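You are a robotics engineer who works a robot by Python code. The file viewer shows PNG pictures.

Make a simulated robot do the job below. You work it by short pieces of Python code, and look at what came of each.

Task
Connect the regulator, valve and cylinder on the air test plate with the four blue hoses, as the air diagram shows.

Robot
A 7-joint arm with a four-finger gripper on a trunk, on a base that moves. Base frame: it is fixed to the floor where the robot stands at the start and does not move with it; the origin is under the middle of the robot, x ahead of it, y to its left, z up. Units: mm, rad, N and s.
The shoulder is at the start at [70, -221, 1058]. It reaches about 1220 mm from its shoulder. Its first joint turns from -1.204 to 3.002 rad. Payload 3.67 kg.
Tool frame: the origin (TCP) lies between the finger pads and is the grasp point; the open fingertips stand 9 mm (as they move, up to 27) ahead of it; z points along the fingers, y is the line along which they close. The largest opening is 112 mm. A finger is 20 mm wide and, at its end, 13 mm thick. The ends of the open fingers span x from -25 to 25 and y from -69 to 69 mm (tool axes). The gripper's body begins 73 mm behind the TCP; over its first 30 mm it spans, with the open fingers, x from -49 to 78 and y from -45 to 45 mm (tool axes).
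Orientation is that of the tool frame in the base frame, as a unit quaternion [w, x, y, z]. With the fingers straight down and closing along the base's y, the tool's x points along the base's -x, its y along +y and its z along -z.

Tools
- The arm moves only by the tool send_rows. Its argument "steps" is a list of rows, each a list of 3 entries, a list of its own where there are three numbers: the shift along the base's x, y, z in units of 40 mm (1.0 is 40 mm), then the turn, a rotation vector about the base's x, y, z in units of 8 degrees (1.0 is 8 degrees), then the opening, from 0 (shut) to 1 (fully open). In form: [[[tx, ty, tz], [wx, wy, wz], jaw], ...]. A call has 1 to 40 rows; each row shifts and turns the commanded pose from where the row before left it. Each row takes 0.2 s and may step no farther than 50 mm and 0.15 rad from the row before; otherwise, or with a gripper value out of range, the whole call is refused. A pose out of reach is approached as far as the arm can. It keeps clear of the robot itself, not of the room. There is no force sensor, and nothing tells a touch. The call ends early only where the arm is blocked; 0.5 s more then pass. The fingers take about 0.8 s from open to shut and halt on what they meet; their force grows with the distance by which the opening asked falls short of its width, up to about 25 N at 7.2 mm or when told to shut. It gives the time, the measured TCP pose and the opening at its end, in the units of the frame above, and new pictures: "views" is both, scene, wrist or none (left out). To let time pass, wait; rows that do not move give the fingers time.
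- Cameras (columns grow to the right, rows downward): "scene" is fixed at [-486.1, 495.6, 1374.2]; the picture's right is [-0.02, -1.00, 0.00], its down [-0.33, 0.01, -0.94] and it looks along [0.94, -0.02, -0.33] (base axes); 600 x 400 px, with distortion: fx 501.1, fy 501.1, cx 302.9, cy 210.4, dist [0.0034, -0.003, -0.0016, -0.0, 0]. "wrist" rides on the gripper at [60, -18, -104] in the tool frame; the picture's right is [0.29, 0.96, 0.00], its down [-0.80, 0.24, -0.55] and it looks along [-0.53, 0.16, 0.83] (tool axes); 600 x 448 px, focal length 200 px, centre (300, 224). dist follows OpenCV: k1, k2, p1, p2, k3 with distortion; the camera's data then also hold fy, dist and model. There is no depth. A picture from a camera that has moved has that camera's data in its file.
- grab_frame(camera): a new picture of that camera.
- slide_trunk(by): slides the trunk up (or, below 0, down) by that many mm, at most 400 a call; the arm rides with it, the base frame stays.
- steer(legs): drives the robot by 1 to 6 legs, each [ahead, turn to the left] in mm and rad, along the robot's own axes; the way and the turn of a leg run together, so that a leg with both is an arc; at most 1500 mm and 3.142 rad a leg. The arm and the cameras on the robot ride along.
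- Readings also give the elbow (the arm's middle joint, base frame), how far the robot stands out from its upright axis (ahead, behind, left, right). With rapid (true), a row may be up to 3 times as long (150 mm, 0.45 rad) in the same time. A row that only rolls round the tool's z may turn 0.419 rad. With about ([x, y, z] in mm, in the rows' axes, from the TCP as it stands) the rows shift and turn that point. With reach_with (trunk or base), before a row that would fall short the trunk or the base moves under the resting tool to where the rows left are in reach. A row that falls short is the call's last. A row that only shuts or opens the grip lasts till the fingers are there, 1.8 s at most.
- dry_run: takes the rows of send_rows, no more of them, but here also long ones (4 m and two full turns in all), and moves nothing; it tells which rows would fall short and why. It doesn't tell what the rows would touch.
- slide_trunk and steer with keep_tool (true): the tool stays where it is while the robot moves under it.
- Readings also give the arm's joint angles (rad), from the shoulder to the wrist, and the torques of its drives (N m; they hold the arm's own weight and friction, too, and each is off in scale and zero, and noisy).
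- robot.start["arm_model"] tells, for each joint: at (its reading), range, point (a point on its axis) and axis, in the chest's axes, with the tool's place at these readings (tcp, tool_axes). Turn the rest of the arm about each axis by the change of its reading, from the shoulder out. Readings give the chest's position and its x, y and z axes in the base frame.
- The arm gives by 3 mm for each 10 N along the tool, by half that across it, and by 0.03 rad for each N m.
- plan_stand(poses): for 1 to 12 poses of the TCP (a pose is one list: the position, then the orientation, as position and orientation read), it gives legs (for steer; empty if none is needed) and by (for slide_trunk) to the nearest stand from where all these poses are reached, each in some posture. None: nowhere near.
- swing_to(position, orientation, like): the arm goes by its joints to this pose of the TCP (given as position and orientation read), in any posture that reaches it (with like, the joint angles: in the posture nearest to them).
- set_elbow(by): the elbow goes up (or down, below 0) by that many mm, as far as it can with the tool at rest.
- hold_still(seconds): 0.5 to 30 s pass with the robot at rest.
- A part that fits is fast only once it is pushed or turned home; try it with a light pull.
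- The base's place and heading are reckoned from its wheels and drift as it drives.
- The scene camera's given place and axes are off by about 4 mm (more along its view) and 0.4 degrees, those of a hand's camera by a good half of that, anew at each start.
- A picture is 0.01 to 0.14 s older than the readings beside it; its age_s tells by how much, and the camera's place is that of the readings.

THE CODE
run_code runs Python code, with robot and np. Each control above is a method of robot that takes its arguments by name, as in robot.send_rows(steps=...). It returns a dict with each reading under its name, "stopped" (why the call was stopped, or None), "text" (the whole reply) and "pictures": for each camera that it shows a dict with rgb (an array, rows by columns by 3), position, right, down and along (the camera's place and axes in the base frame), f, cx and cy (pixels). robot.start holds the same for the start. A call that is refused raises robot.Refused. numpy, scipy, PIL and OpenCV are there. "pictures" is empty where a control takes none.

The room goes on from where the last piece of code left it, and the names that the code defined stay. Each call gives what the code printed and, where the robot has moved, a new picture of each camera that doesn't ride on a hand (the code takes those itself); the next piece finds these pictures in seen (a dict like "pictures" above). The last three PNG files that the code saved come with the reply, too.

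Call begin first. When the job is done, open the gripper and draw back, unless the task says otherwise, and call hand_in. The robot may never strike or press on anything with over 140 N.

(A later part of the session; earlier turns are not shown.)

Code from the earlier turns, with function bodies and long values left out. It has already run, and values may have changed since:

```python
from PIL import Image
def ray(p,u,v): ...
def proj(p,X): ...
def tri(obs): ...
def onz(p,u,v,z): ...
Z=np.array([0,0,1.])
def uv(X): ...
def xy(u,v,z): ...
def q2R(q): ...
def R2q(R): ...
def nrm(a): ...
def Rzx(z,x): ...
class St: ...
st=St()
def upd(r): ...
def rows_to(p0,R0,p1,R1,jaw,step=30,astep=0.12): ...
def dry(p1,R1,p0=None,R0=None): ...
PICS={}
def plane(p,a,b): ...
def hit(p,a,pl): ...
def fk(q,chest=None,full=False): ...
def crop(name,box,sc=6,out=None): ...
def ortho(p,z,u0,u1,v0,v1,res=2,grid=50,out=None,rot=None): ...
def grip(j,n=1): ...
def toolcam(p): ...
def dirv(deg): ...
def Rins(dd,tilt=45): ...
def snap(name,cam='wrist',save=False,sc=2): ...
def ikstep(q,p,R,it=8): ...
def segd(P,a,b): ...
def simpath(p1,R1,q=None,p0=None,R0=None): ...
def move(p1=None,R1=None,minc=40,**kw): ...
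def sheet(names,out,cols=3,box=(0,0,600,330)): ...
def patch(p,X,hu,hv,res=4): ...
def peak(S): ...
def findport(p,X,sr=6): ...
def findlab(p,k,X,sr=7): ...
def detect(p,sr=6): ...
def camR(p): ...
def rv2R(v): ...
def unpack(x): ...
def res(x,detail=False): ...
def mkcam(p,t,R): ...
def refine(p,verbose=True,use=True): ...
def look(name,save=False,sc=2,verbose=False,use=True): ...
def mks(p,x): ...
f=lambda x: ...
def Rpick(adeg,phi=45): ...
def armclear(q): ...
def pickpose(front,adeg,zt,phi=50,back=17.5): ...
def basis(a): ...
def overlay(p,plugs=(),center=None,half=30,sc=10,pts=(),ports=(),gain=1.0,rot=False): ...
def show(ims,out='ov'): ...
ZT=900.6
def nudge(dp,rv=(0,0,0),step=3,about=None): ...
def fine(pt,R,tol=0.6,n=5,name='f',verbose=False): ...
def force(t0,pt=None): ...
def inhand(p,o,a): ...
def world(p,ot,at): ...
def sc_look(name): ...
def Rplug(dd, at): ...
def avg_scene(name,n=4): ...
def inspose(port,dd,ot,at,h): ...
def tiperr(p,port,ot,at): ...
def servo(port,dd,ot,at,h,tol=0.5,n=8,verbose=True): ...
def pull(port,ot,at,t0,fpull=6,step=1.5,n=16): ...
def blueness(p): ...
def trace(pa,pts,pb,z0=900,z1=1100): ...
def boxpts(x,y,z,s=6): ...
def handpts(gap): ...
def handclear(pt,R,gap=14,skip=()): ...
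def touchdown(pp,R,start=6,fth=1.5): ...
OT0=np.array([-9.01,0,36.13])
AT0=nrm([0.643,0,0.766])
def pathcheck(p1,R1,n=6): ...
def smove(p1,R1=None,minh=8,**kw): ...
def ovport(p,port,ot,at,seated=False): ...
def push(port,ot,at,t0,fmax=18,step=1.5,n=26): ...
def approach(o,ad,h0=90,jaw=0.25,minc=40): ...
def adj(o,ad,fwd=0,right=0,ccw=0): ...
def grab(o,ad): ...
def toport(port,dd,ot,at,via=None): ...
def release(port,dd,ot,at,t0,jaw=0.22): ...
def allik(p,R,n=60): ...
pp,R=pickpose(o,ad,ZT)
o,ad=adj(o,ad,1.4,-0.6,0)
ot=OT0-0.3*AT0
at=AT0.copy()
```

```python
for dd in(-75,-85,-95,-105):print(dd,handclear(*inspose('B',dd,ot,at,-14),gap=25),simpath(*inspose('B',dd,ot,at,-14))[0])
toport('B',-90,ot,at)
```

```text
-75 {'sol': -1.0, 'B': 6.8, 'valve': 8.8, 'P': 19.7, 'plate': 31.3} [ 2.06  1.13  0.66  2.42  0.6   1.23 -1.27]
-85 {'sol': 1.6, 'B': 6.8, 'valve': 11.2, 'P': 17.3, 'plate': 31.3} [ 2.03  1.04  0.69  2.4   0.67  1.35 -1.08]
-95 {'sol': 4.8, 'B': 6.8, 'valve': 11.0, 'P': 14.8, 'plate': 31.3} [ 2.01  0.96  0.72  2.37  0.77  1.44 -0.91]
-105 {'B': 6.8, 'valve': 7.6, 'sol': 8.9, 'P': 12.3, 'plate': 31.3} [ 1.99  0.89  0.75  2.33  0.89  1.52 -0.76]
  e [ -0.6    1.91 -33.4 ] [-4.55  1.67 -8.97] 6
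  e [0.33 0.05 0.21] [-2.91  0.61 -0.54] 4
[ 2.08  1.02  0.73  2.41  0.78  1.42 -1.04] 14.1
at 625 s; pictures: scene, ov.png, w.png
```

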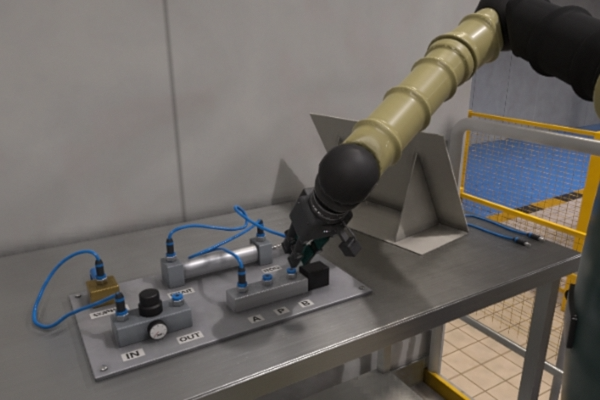

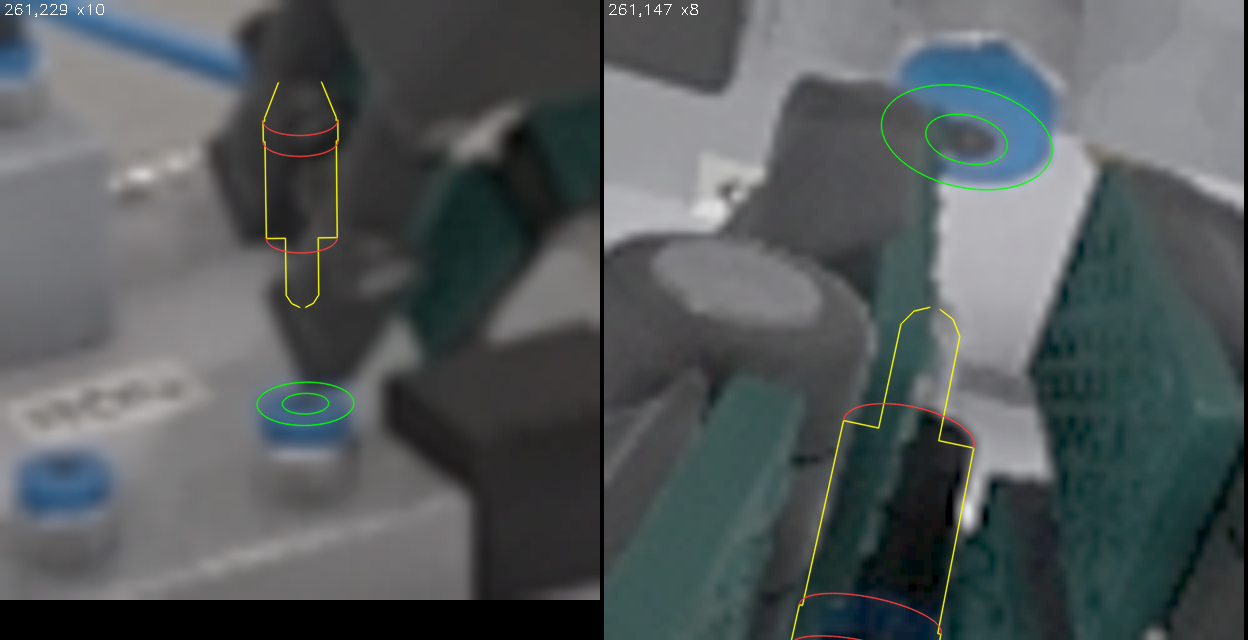

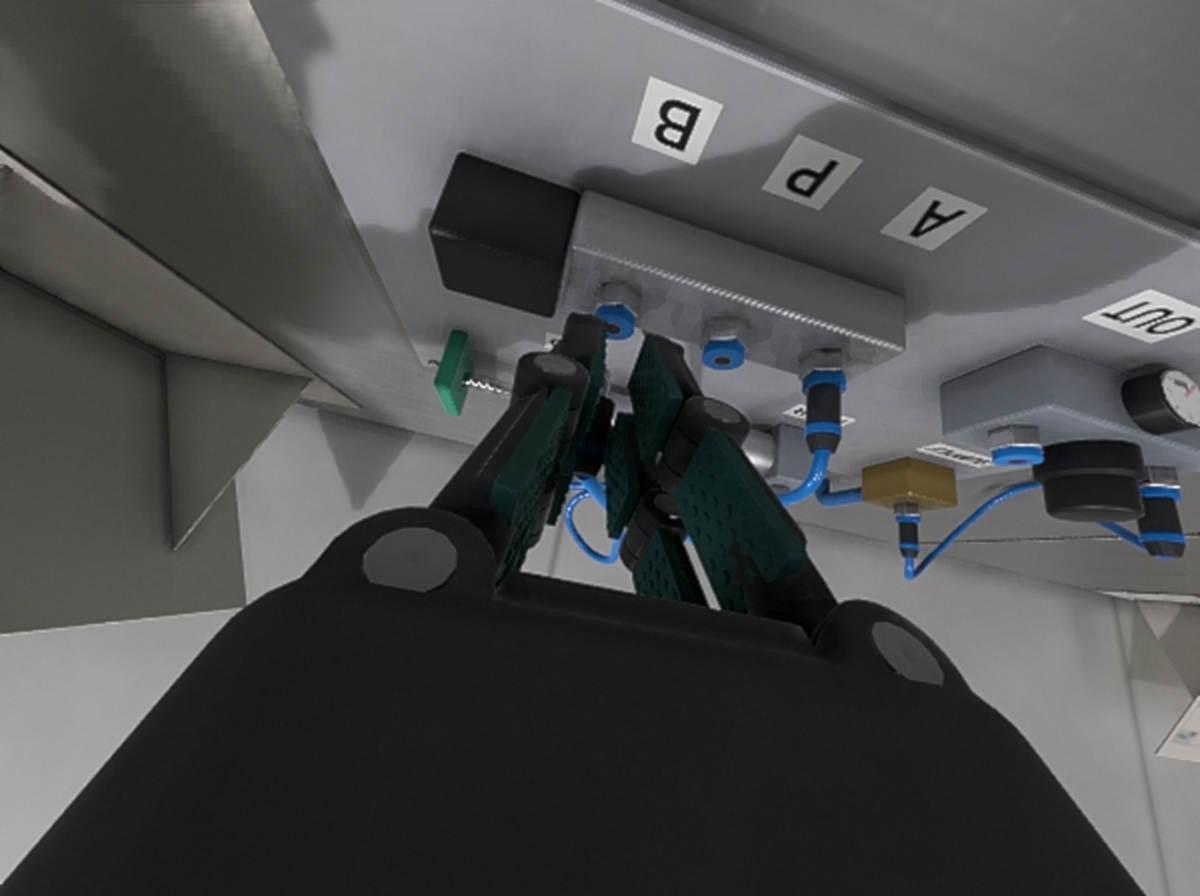

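```python
move(*inspose('B',-105,ot,at,18),step=8,astep=0.06)
servo('B',-105,ot,at,8,tol=1,n=3)
p=servo('B',-105,ot,at,2.5,tol=0.6,n=6);t0=st.tq.copy()
p=push('B',ot,at,t0)
ovport(p,'B',ot,at)
```

```text
e [-1.22 -0.29 -9.41] [6.59 1.38 2.66] 4
  e [-1.11  0.1  -0.32] [4.93 1.3  0.25] 4
  e [-0.16  0.18  0.14] [4.96 1.94 0.48] 4
  e [-0.16  0.18 -5.36] [4.96 1.96 0.5 ] 4
  e [ 0.61 -0.68  0.49] [5.43 2.05 0.33] 4
  e [ 0.64  0.01 -0.26] [5.53 0.46 0.27] 4
  e [ 0.7   0.03 -0.33] [5.51 0.59 0.25] 4
  e [ 0.56 -0.34 -0.14] [5.55 0.7  0.15] 4
  e [-0.26  0.36  0.49] [ 4.98  0.24 -0.25] 4
tip [0.78 0.11 0.51] F [ 0.47 -0.02  0.07] 4 14.1
tip [ 0.51 -0.24  0.08] F [ 0.32 -0.73  0.67] 4 14.1
tip [ 0.95  0.33 -1.82] F [ 0.28 -0.61  0.86] 4 14.1
tip [ 0.32  0.61 -2.91] F [-0.65  1.69  1.11] 4 14.1
tip [ 0.42  0.59 -3.78] F [-2.42  0.97  3.01] 3 14.1
tip [ 0.42  0.43 -4.87] F [-2.    3.15  3.79] 3 14.1
tip [ 0.34  0.39 -6.61] F [0.2  1.99 3.29] 3 14.1
tip [ 0.33  0.29 -7.59] F [1.1  2.04 3.5 ] 3 14.1
tip [ 0.31  0.4  -8.22] F [1.72 1.34 6.24] 3 14.1
tip [ 0.29  0.45 -9.34] F [2.41 2.11 8.84] 3 14.1
tip [ 0.27  0.35 -9.69] F [0.81 3.84 9.91] 3 14.1
tip [  0.24   0.21 -10.31] F [ 0.92  4.74 12.73] 3 14.1
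tip [  0.13   0.16 -13.07] F [ 2.2   2.79 11.02] 3 14.1
tip [  0.13   0.14 -13.56] F [ 2.43  2.47 10.89] 3 14.1
tip [  0.12   0.14 -14.21] F [ 3.1   2.97 14.12] 3 14.1
tip [  0.11   0.24 -14.29] F [ 0.53  1.22 18.83] 3 14.1
at 639 s; pictures: scene, ov.png
```

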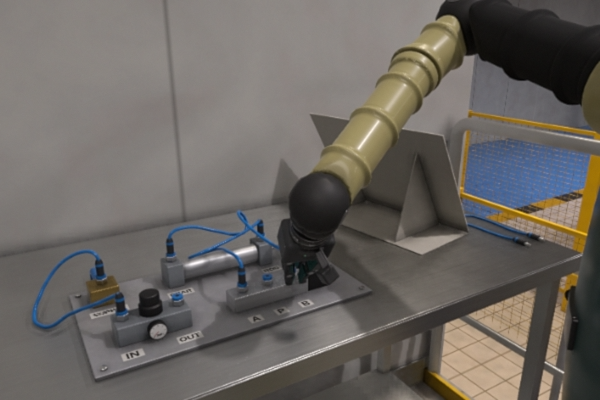

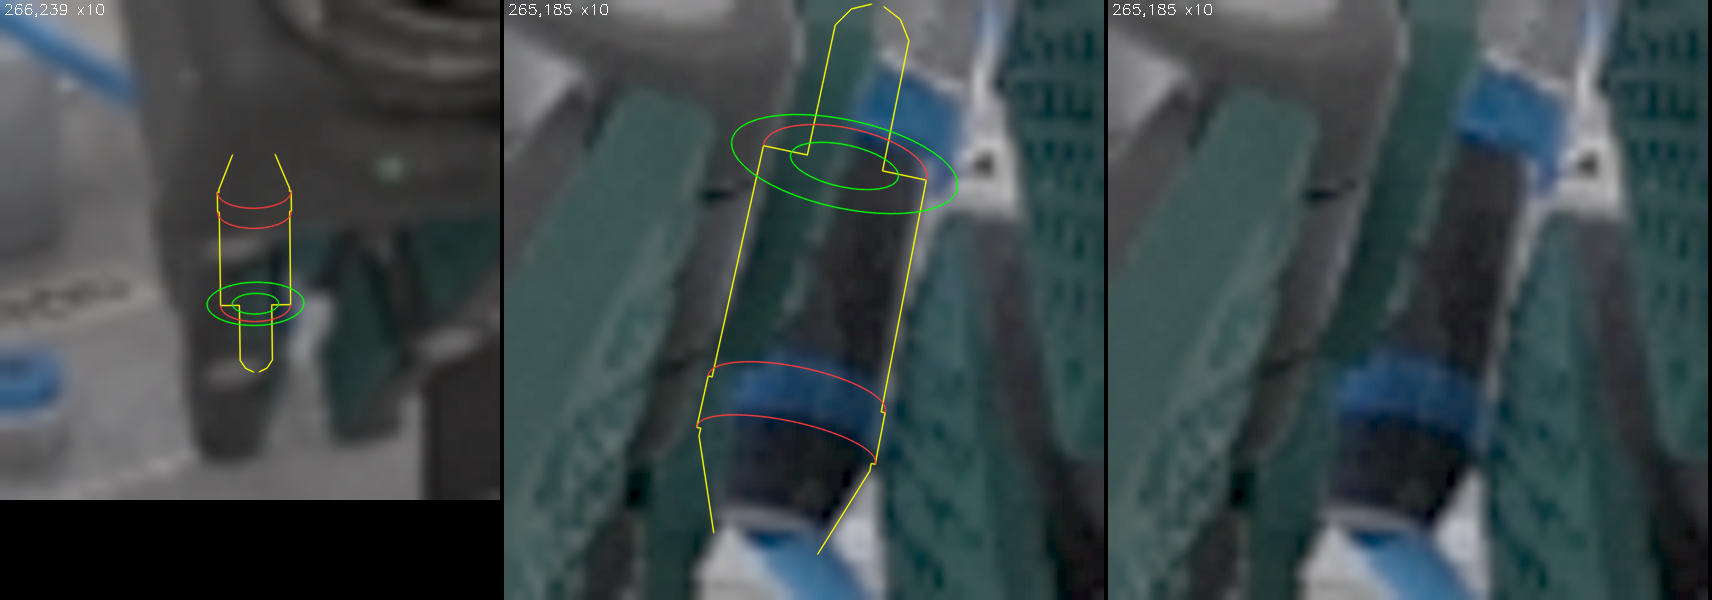

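```python
release('B',-105,ot,at,t0)
smove(xy(-370,640,1180),Rins(-100,0),jaw=1.0);look('w0',save=True);avg_scene('sb')
show([overlay('sb',[],center=xy(-380,620,960),half=110,sc=6,gain=1.3)])
```

```text
tip [  0.1    0.3  -14.34] F [ 0.73  3.12 16.48] 3
tip [  0.15   0.32 -14.46] F [-0.57  2.84 10.59] 3
tip [  0.12   0.26 -14.43] F [-0.89  2.32  8.31] 3
tip [  0.14   0.3  -14.55] F [-1.9   2.17  2.09] 3
tip [  0.15   0.1  -14.37] F [-1.01 -0.76 -2.89] 3
tip [  0.17   0.11 -14.39] F [ 0.03  0.4  -5.08] 3
tip [  0.17   0.17 -14.45] F [-2.61  1.48 -9.47] 3
at 647 s; pictures: scene, w0.png, ov.png
```

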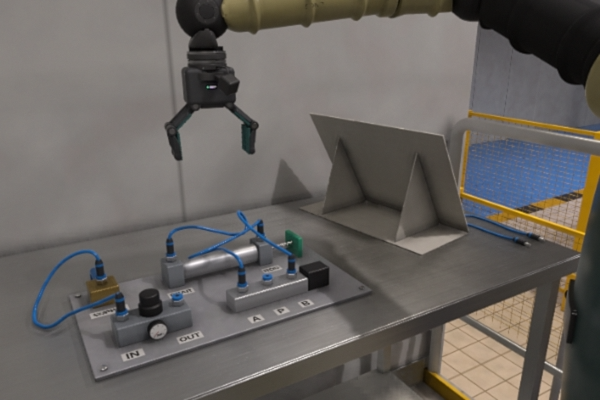

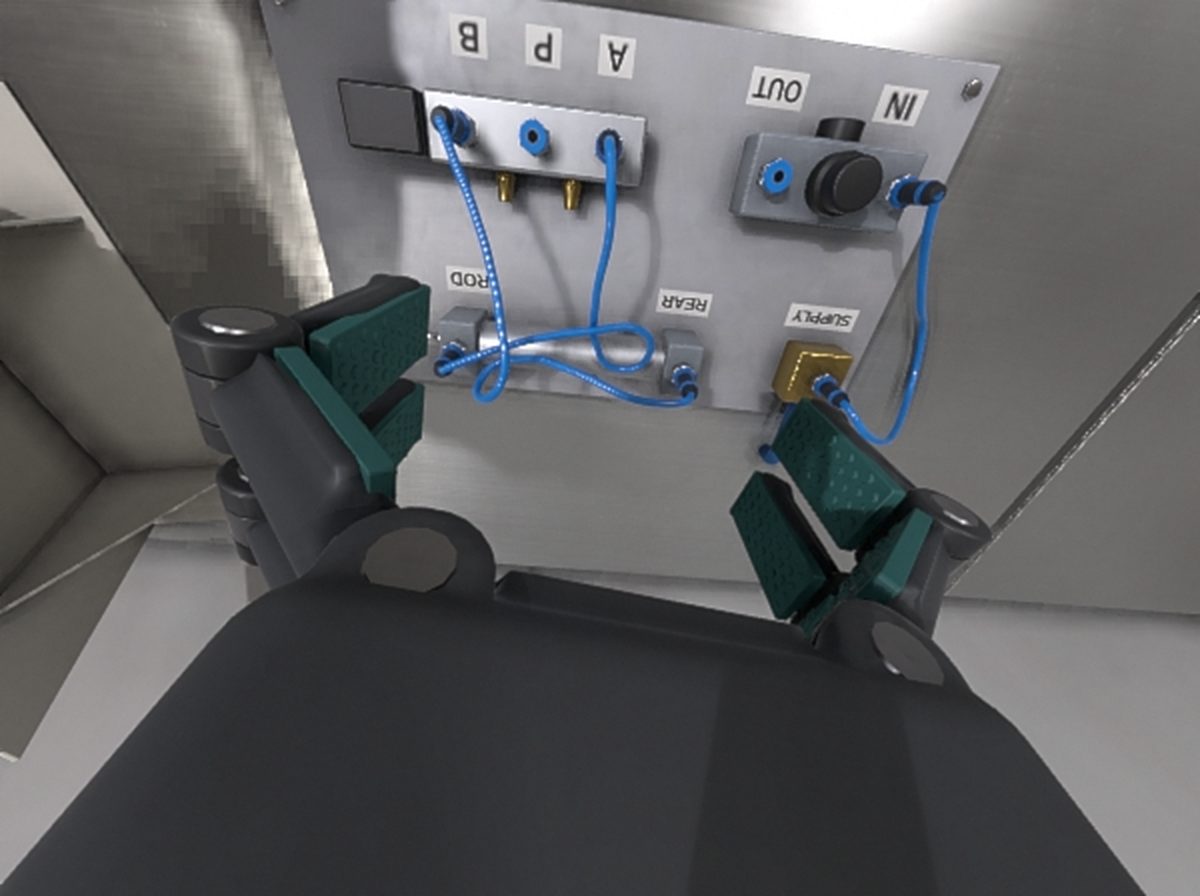

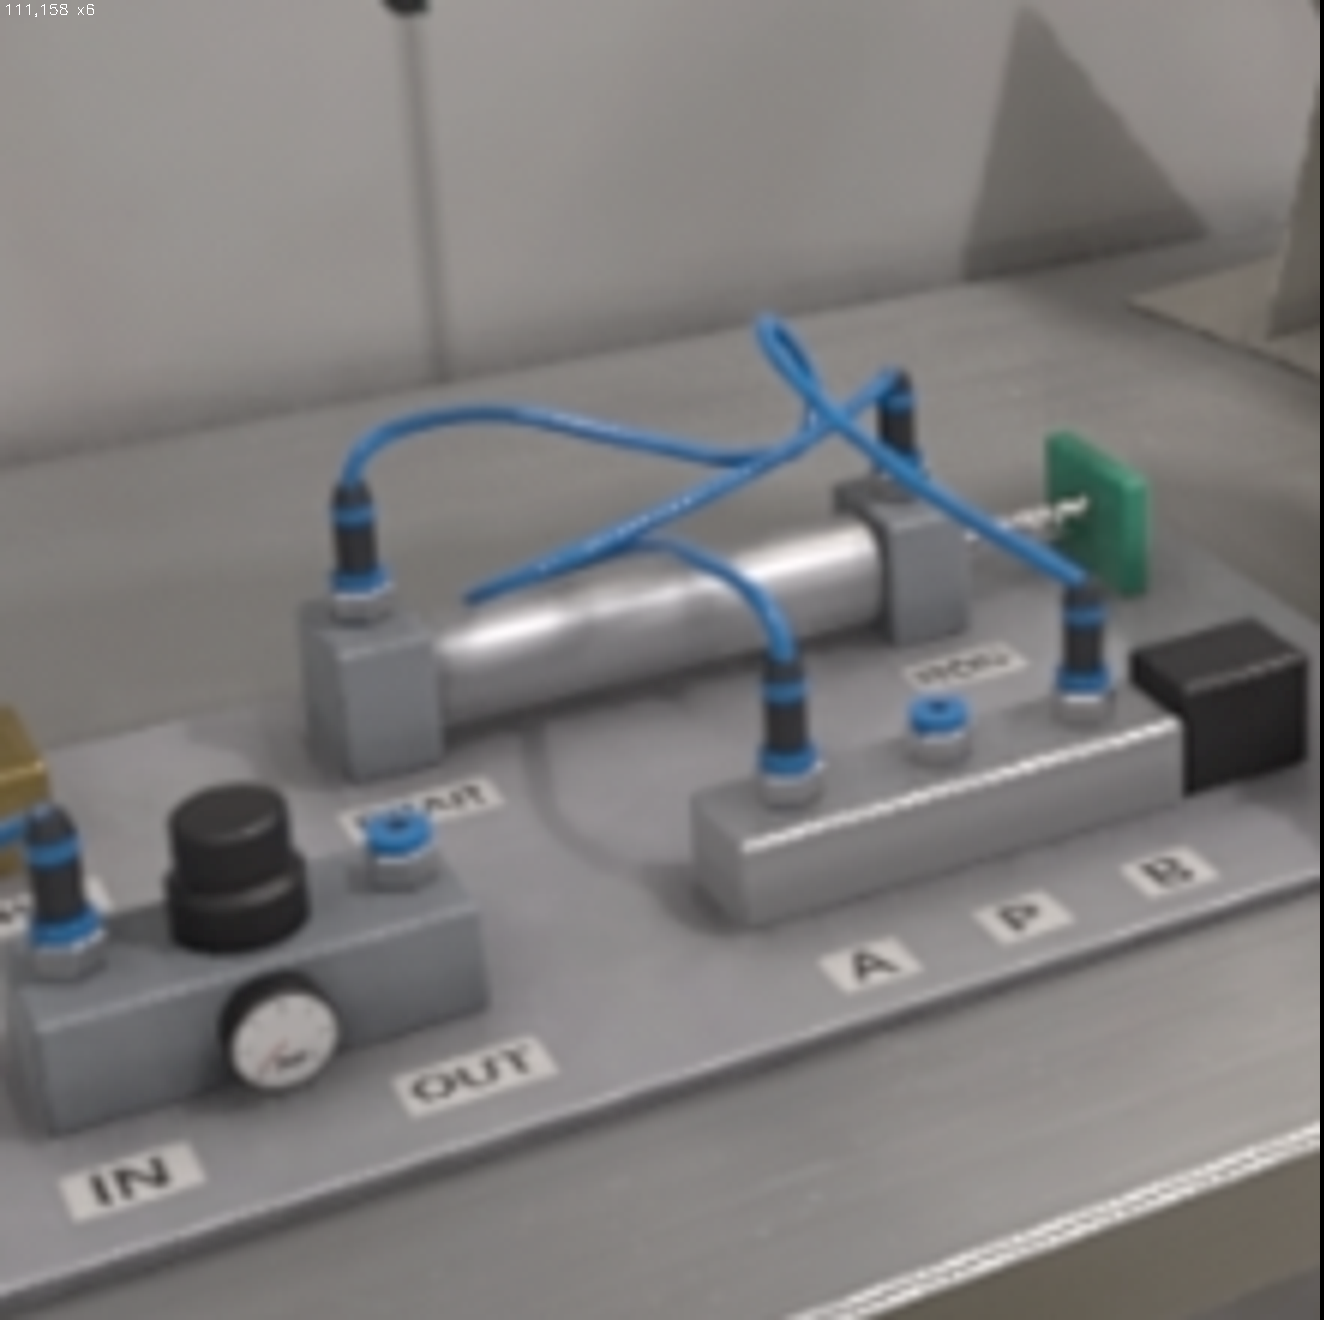

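```python
smove(xy(-200,520,1280),Rins(-140,0),jaw=0.6)
for pos,b in[((60,480,1330),-160),((300,500,1300),-180),((340,490,1150),-180),((340,490,1030),-180)]:
    try:
        smove(xy(*pos),Rins(b,0));print(st.q,uv(st.r['elbow']),armclear(st.q))
    except RuntimeError as e:print(e);break
p=look('w',save=True)
ortho('w',907.1,280,400,440,560,res=8,grid=10,out='or1');
```

```text
dry: would fall short: row 5, 6, 7 (row 5: joint 1, 6 at its end (1 is at the shoulder); short by 30.0 mm and 0.035 rad; another posture of the arm reaches the last pose; with reach_with the robot looks for a place from which the rows are in reach)
at 650 s; pictures: scene, w.png, or1.png
```

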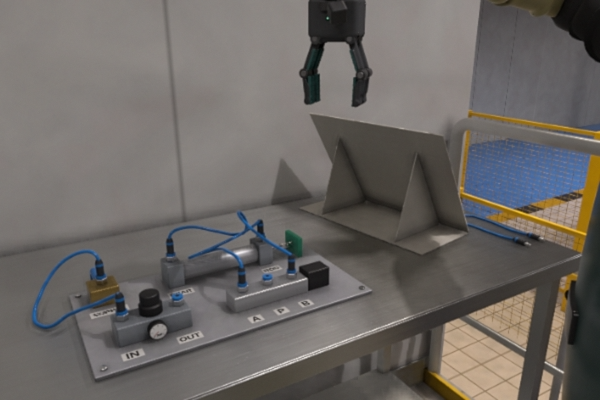

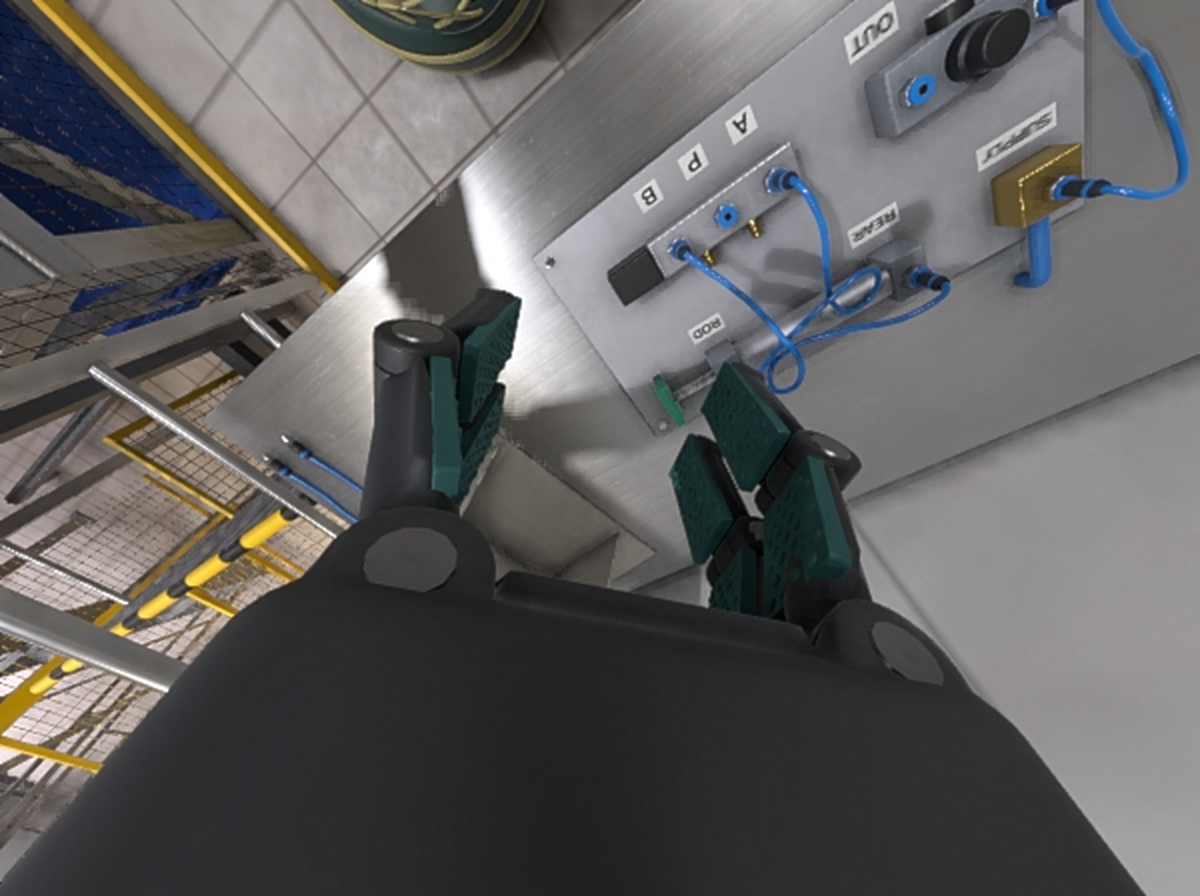

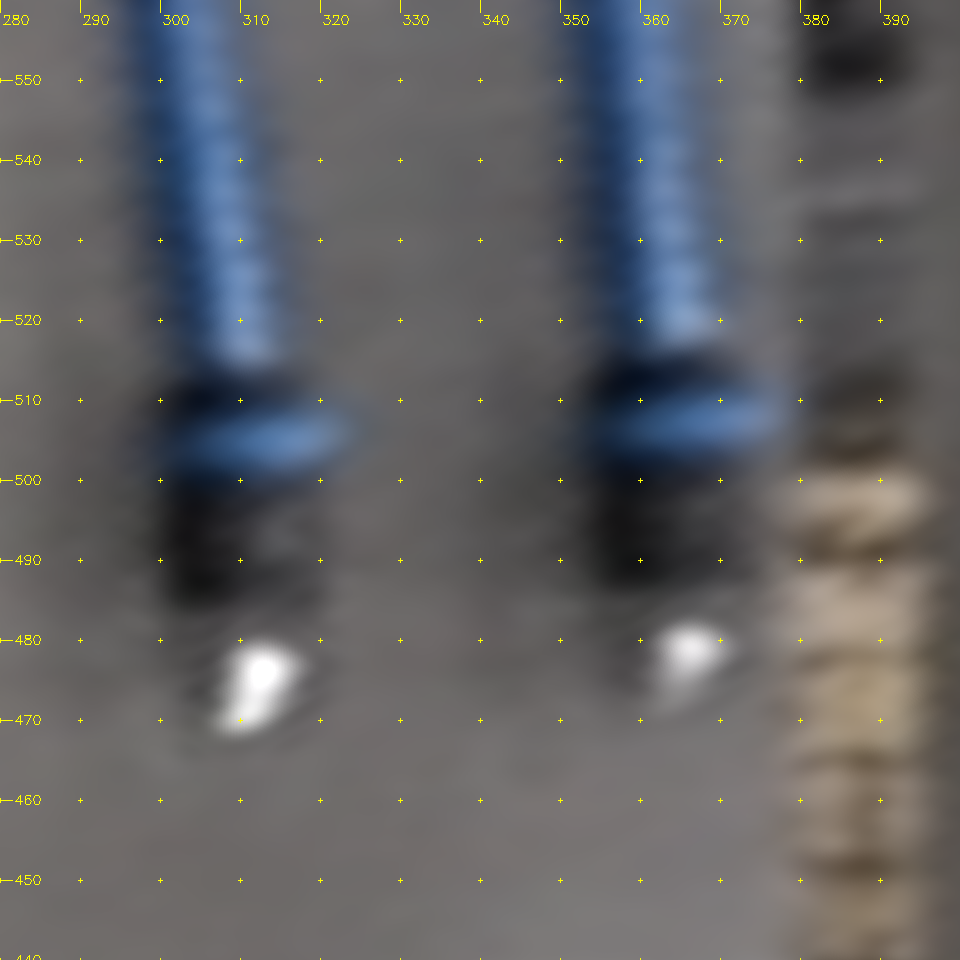

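```python
for pos,b,t in[((-150,470,1130),-160,0),((100,440,1100),-170,0),((340,450,1080),-180,0),((345,490,1010),-180,0)]:
    try:
        print(simpath(xy(*pos),Rins(b,t)));smove(xy(*pos),Rins(b,t));print(st.q,uv(st.r['elbow']),armclear(st.q))
    except RuntimeError as e:print(e);break
p=look('w',save=True)
ortho('w',907.1,280,400,440,560,res=8,grid=10,out='or1');
```

```text
(array([ 2.36,  1.44,  0.91,  2.34,  1.73,  1.6 , -0.46]), np.float64(167.95124509002602), np.float64(455.69973961165067), np.float64(8.452992030058966e-05))
[ 2.38  1.44  0.9   2.34  1.73  1.6  -0.46] [ 320.64  377.21 1329.7 ] (np.float64(169.05191890494143), np.float64(493.2845382475608))
(array([ 2.28,  2.09,  1.22,  2.37,  1.54,  2.01, -0.82]), np.float64(78.74176042631788), np.float64(498.66175015706517), np.float64(0.0002730351929542342))
[ 1.98  2.05  1.4   2.38  1.58  1.84 -0.81] [ 446.57  131.79 1189.4 ] (np.float64(79.61498550908496), np.float64(521.3146570884555))
(array([ 1.94,  2.31,  1.51,  2.05,  1.45,  1.87, -1.25]), np.float64(84.35252312404916), np.float64(510.05698987330425), np.float64(9.491364886220242e-05))
[ 1.72  2.3   1.58  2.05  1.54  1.72 -1.24] [ 463.55  -12.9  1231.4 ] (np.float64(120.00677563089766), np.float64(509.11130884299496))
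(array([ 1.75,  2.24,  1.42,  1.97,  1.46,  1.6 , -1.25]), np.float64(113.02310561127274), np.float64(470.05840590242974), np.float64(0.00011811046848621256))
[ 1.71  2.25  1.46  2.02  1.47  1.6  -1.21] [ 464.88   17.8  1224.7 ] (np.float64(106.05582106542349), np.float64(471.5973758157056))
at 658 s; pictures: scene, w.png, or1.png
```

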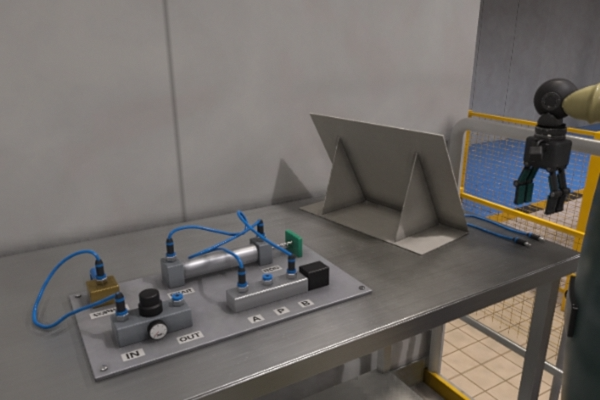

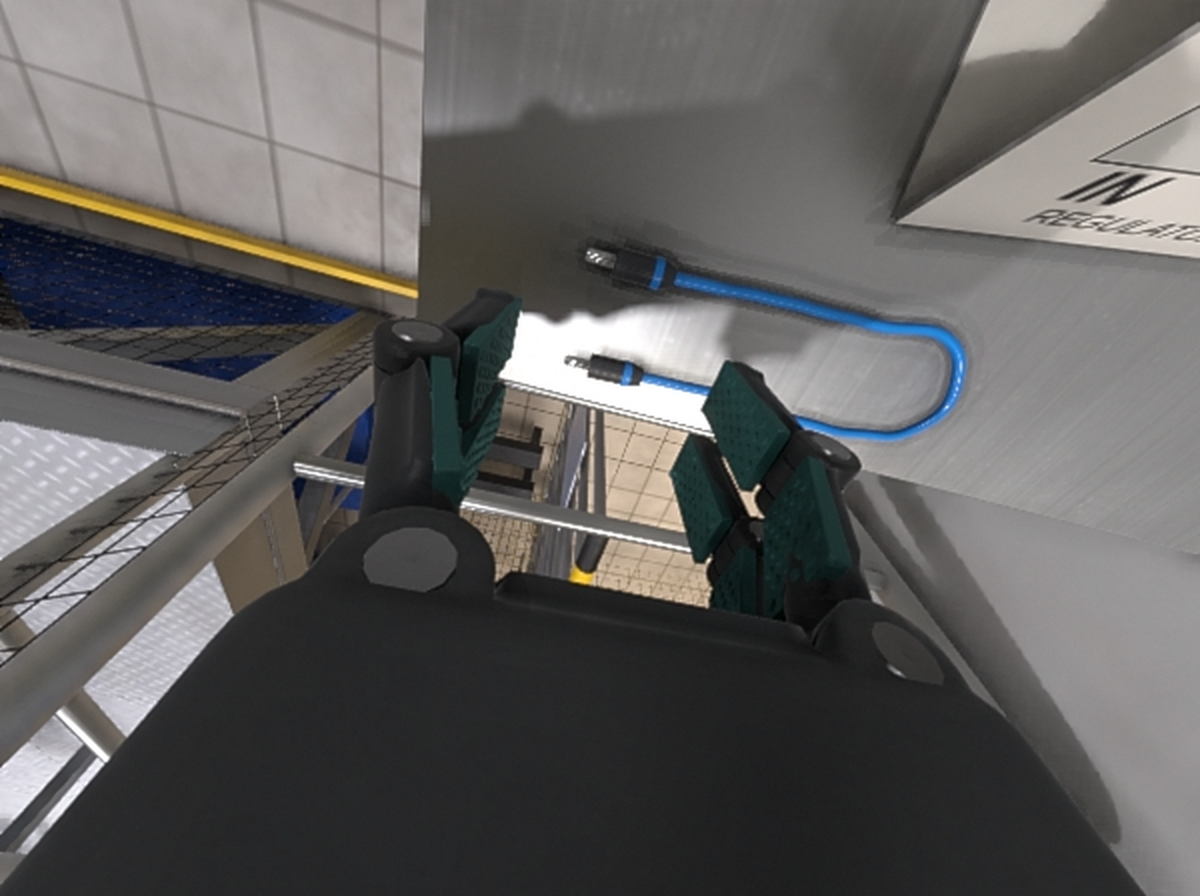

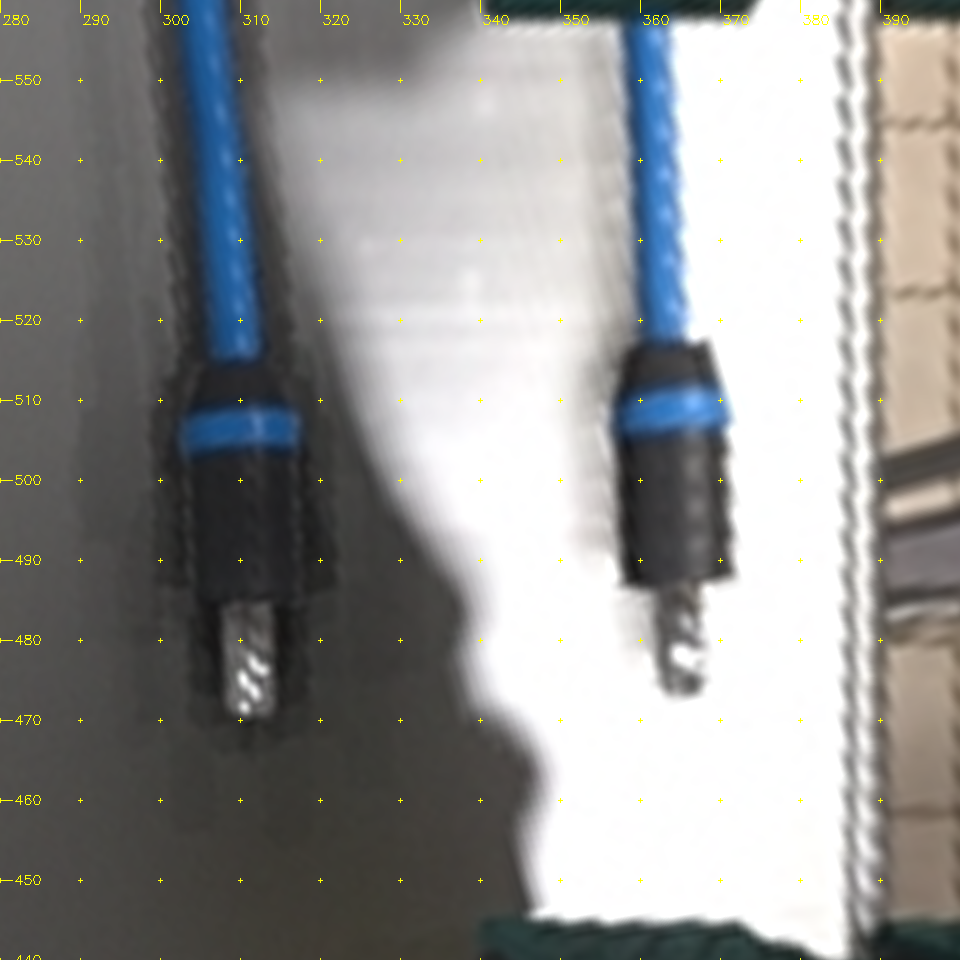

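```python
o=xy(364.5,487.3,907.1);ad=-87.5
pp,R=pickpose(o,ad,ZT)
def drypath(wps):
    rows=[];p0,R0=st.p,st.R
    for p1,R1 in wps:
        rows+=rows_to(p0,R0,p1,R1,st.jaw,90,0.3);p0,R0=p1,R1
    return len(rows),robot.dry_run(steps=rows)['text']
def simwps(wps):
    q=st.q
    for p1,R1 in wps:
        q,c,w,E=simpath(p1,R1,q);print(q,round(c),round(E,3),uv(fk(q,full=True)[2][3]))
w1=[(xy(360,490,1030),Rins(-130,0)),(xy(360,490,1030),Rins(-87.5,0)),(pp+60*Z,R),(pp,R)]
print(drypath(w1));simwps(w1)
w2=[(xy(360,490,1030),Rins(-270,0)),(xy(360,490,1030),Rins(-360,0)),(xy(360,490,1030),Rins(-390,-25)),(pp+60*Z,R),(pp,R)]
print(drypath(w2));simwps(w2)
```

```text
(10, 'every row is in reach')
[ 1.68  2.25  1.51  1.98  1.5   1.61 -2.12] 107 0.0 [ 475.79   23.07 1233.55]
[ 1.66  2.25  1.51  1.98  1.51  1.6  -2.87] 114 0.0 [ 476.21   22.98 1239.47]
[ 1.01  1.85  1.69  1.54  1.91  2.01 -2.93] 107 0.001 [ 431.09  242.38 1328.84]
[ 1.26  1.81  1.41  1.5   1.85  1.97 -2.94] 78 0.0 [ 430.32  250.87 1287.67]
(20, 'every row is in reach')
[1.77 2.26 1.48 1.98 1.47 1.68 0.31] 97 0.0 [ 472.82   24.29 1204.9 ]
[1.84 2.26 1.46 1.98 1.44 1.72 1.88] 89 0.0 [ 469.52   26.14 1183.25]
[1.66 2.11 1.45 2.01 1.26 1.92 2.55] 94 0.0 [ 472.9    96.33 1242.9 ]
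[-0.31  2.14  2.28  1.54  2.45  1.51  3.  ] 102 0.046 [ 279.72  372.77 1503.17]
[-0.45  2.08  2.36  1.5   2.46  1.44  3.  ] 78 0.001 [ 279.2   397.58 1462.45]
at 658 s; pictures: scene
```

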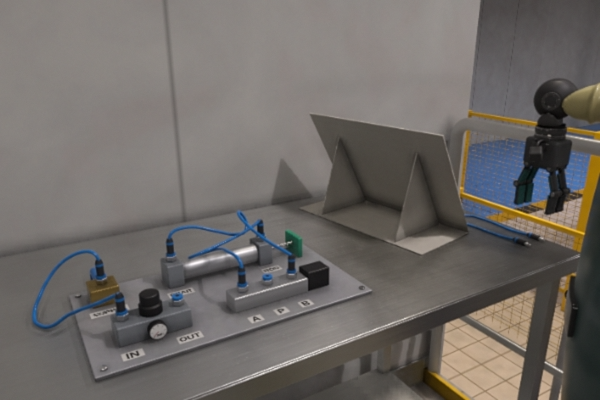

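```python
grip(0.25)
for p1,R1 in w1[:2]: smove(p1,R1,astep=0.1)
smove(xy(362,495,1010),Rins(-87.5,-25),astep=0.08);print(st.q,uv(st.r['elbow']),armclear(st.q))
approach(o,ad,h0=55)
print(armclear(st.q))
```

```text
move err [1.31 2.54 5.2 ] [-0.   -0.01 -0.01]
move err [ 4.27 -3.83 -1.2 ] [0.01 0.01 0.  ]
[ 1.57  2.06  1.43  1.78  1.65  1.85 -2.86] [ 459.24  113.59 1289.3 ] (np.float64(128.07026750250466), np.float64(379.5674341347693))
{'table': 0.0, 'plate': 448.0, 'rodpl': 484.5, 'sol': 505.3, 'cyl': 549.6} (array([ 1.16,  1.84,  1.55,  1.55,  1.87,  2.01, -2.9 ]), np.float64(104.78574112295968), np.float64(291.67793015086204), np.float64(0.00036521803493935035))
move err [-3.78  2.09  3.18] [-0.   -0.01  0.  ]
[ 1.26  1.83  1.43  1.58  1.85  1.96 -2.87] [ 421.94  230.44 1325.7 ] 0
(np.float64(87.40358644510306), np.float64(293.43326445134664))
at 673 s; pictures: scene, ov.png
```

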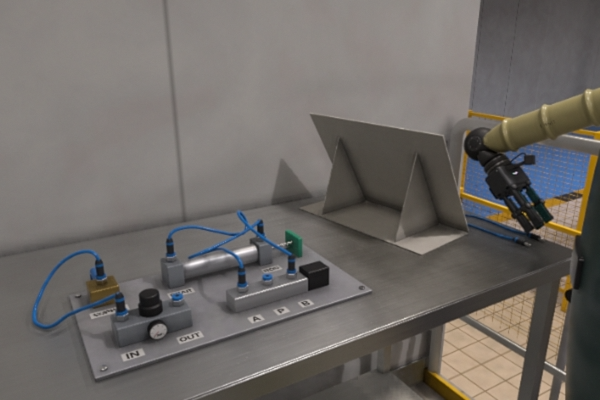

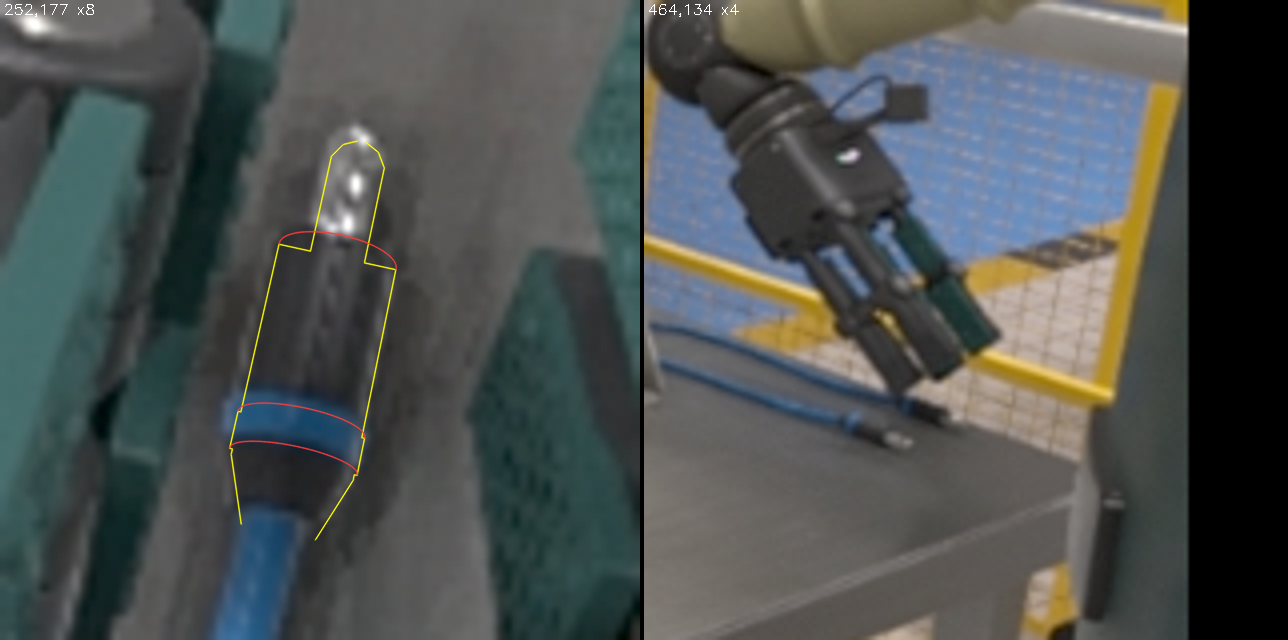

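```python
o,ad=adj(o,ad,0.6,-0.9,0)
grab(o,ad)
```

```text
[0.21 0.57 4.57] [-0.2  -0.05  0.34] 0
[-1.72  0.67  1.97] [-0.25  0.19  0.73] 0
[-1.5   0.68  1.94] [-0.46  0.16  0.5 ] 0
[-1.17 -1.18  0.58] [-0.46  0.28  0.63] 0
[-1.25 -1.22  0.14] [-0.26 -0.15  1.78] 0
in hand (array([-9.59, -1.35, 34.83]), array([ 0.64, -0.  ,  0.77]))
gap 13.9
gap 13.9
at 680 s; pictures: scene, ov.png
```

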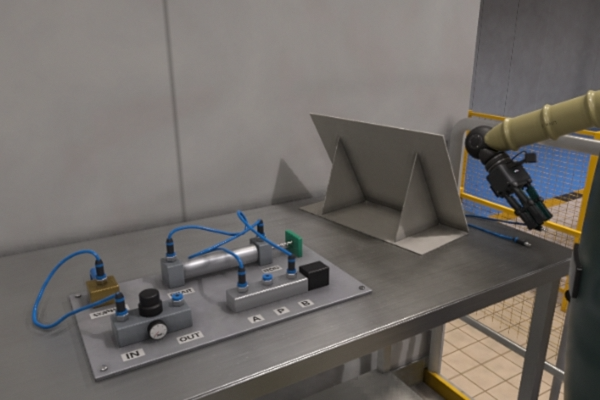

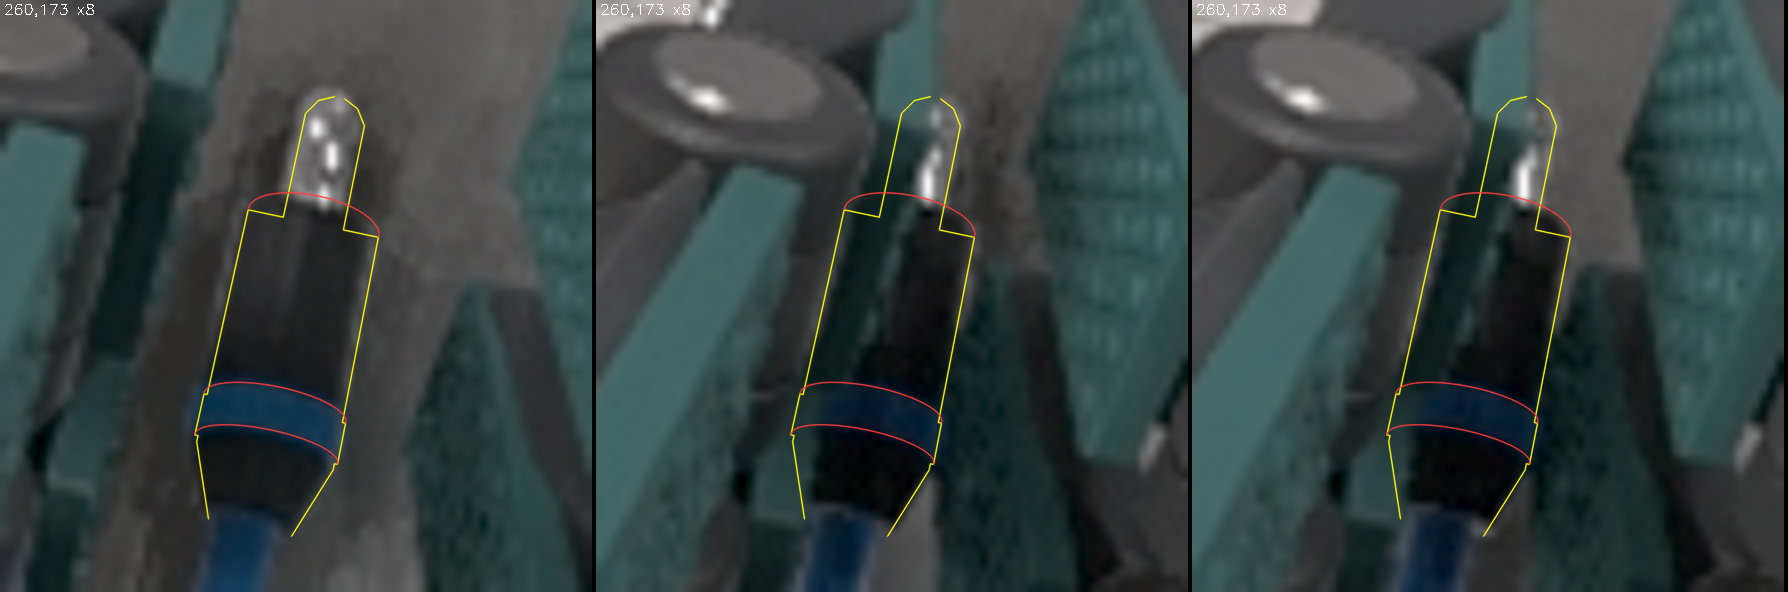

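```python
ot=OT0-0.5*AT0;at=AT0.copy()
w=[(xy(350,480,1020),Rins(-100,-20)),(xy(330,470,1130),Rins(-150,5)),(xy(200,460,1180),Rins(-170,5)),(xy(50,460,1170),Rins(-170,10)),(xy(-150,470,1200),Rins(-165,15)),(xy(-300,450,1300),Rins(-150,25))]
print(drypath(w));simwps(w)
for i,(p1,R1) in enumerate(w):
    smove(p1,R1,step=12,astep=0.08);sc_look(f's{i}');print(st.q,uv(st.r['elbow']),round(armclear(st.q)[0]))
show([np.array(Image.fromarray(PICS[f's{i}']['rgb'])) for i in(1,3,4)])
```

```text
(16, 'every row is in reach')
[ 1.74  2.15  1.42  1.91  1.63  1.89 -2.58] 92 0.0 [ 496.76   92.14 1224.35]
[ 1.8   2.26  1.66  2.17  1.47  1.87 -1.63] 80 0.0 [ 496.18   38.5  1208.2 ]
[ 1.74  2.08  1.78  2.32  1.65  1.95 -0.93] 90 0.001 [ 494.47  127.58 1241.86]
[ 1.68  1.76  1.76  2.43  1.68  1.96 -0.5 ] 67 0.0 [ 446.79  283.04 1270.86]
[ 1.79  1.23  1.64  2.33  1.77  2.01 -0.14] 110 0.001 [ 266.04  484.59 1321.03]
[ 2.13  0.79  1.38  2.13  1.91  2.01 -0.23] 168 0.0 [  84.83  522.66 1480.54]
[ 1.42  2.12  1.54  1.85  1.76  1.7  -2.65] [ 460.62   84.48 1325.7 ] 128
move err [-3.17 -0.63  2.5 ] [-0.  0.  0.]
[ 1.43  2.29  1.77  2.08  1.61  1.6  -1.71] [ 459.38   -2.47 1328.6 ] 161
[ 1.38  2.15  1.94  2.23  1.71  1.72 -1.05] [ 459.94   69.2  1340.8 ] 93
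[ 1.35  1.86  2.02  2.37  1.69  1.83 -0.64] [ 425.43  218.56 1320.9 ] 81
move err [4.15 0.27 0.1 ] [ 0.   -0.   -0.01]
[ 1.66  1.32  1.76  2.31  1.71  2.01 -0.25] [ 267.52  436.53 1317.8 ] 159
[ 2.22  0.87  1.27  2.15  1.9   1.95 -0.31] [  88.61  479.38 1507.3 ] 280
at 702 s; pictures: scene, ov.png
```

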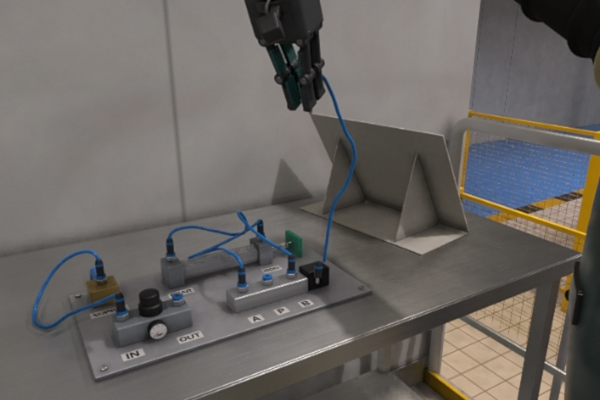

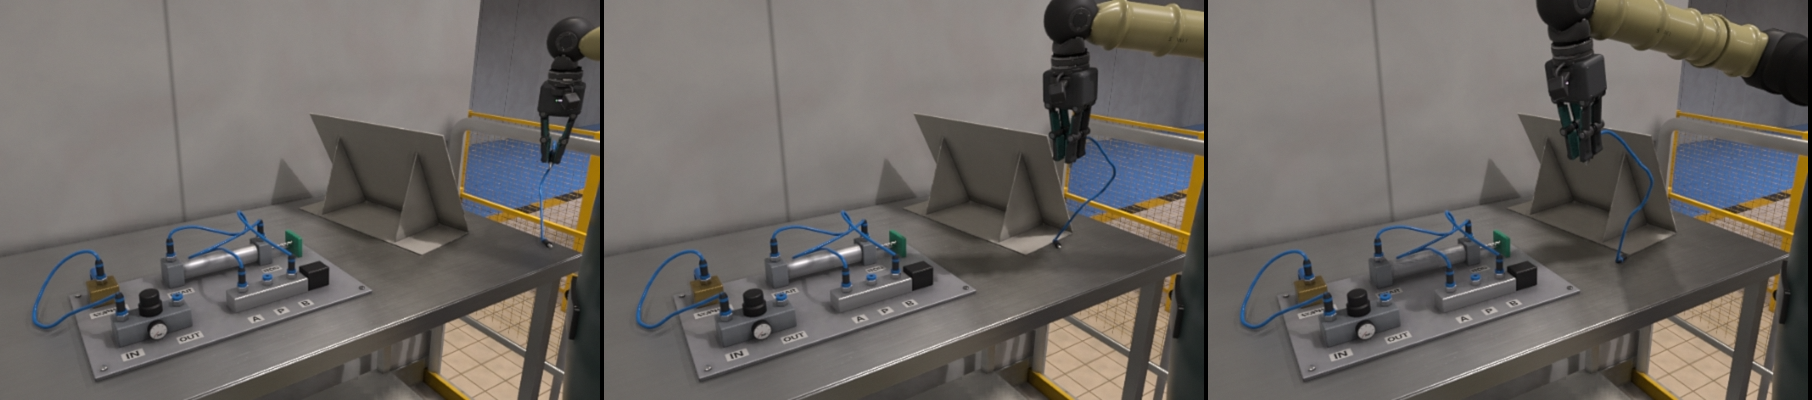

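```python
for dd in(-50,-55,-60,-65,-70):print(dd,handclear(*inspose('P',dd,ot,at,-14),gap=23),simpath(*inspose('P',dd,ot,at,-14))[0])
for dd in(-40,-55,-70):print(dd,handclear(*inspose('OUT',dd,ot,at,-14),gap=23))
smove(xy(-380,400,1340),Rplug(-130,at),step=10,astep=0.06)
smove(xy(-510,325,1305),Rplug(-90,at),step=10,astep=0.06);upd(robot.hold_still(seconds=3))
p=look('w',save=True);s2=sc_look('sb');print(st.q)
```

```text
-50 {'Bplug': 0.8, 'B': 3.6, 'valve': 4.7, 'P': 6.1, 'Aplug': 22.2} [ 1.74  1.27  1.    2.35  0.59  0.96 -1.8 ]
-55 {'Bplug': 2.6, 'valve': 4.7, 'P': 6.1, 'B': 6.2, 'Aplug': 20.7} [ 1.74  1.23  1.    2.36  0.57  1.04 -1.69]
-60 {'valve': 4.7, 'P': 6.1, 'Bplug': 6.1, 'B': 8.5, 'Aplug': 19.5} [ 1.74  1.2   0.99  2.37  0.56  1.12 -1.58]
-65 {'valve': 4.7, 'P': 6.1, 'Bplug': 9.0, 'B': 10.5, 'Aplug': 18.5} [ 1.74  1.16  0.99  2.37  0.56  1.19 -1.48]
-70 {'valve': 6.0, 'P': 6.1, 'Bplug': 11.9, 'B': 12.1, 'Aplug': 17.9} [ 1.74  1.12  0.99  2.36  0.57  1.27 -1.39]
-40 {'OUT': 6.1, 'reg': 7.5, 'knob': 10.4, 'Aplug': 28.3, 'gauge': 29.1}
-55 {'knob': 5.0, 'OUT': 6.1, 'reg': 9.9, 'gauge': 23.1, 'plate': 36.0}
-70 {'knob': 1.9, 'OUT': 6.1, 'reg': 7.1, 'gauge': 15.7, 'plate': 36.0}
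[ 2.45  0.36  1.18  2.2   1.68  1.54 -0.9 ]
at 716 s; pictures: scene, w.png
```

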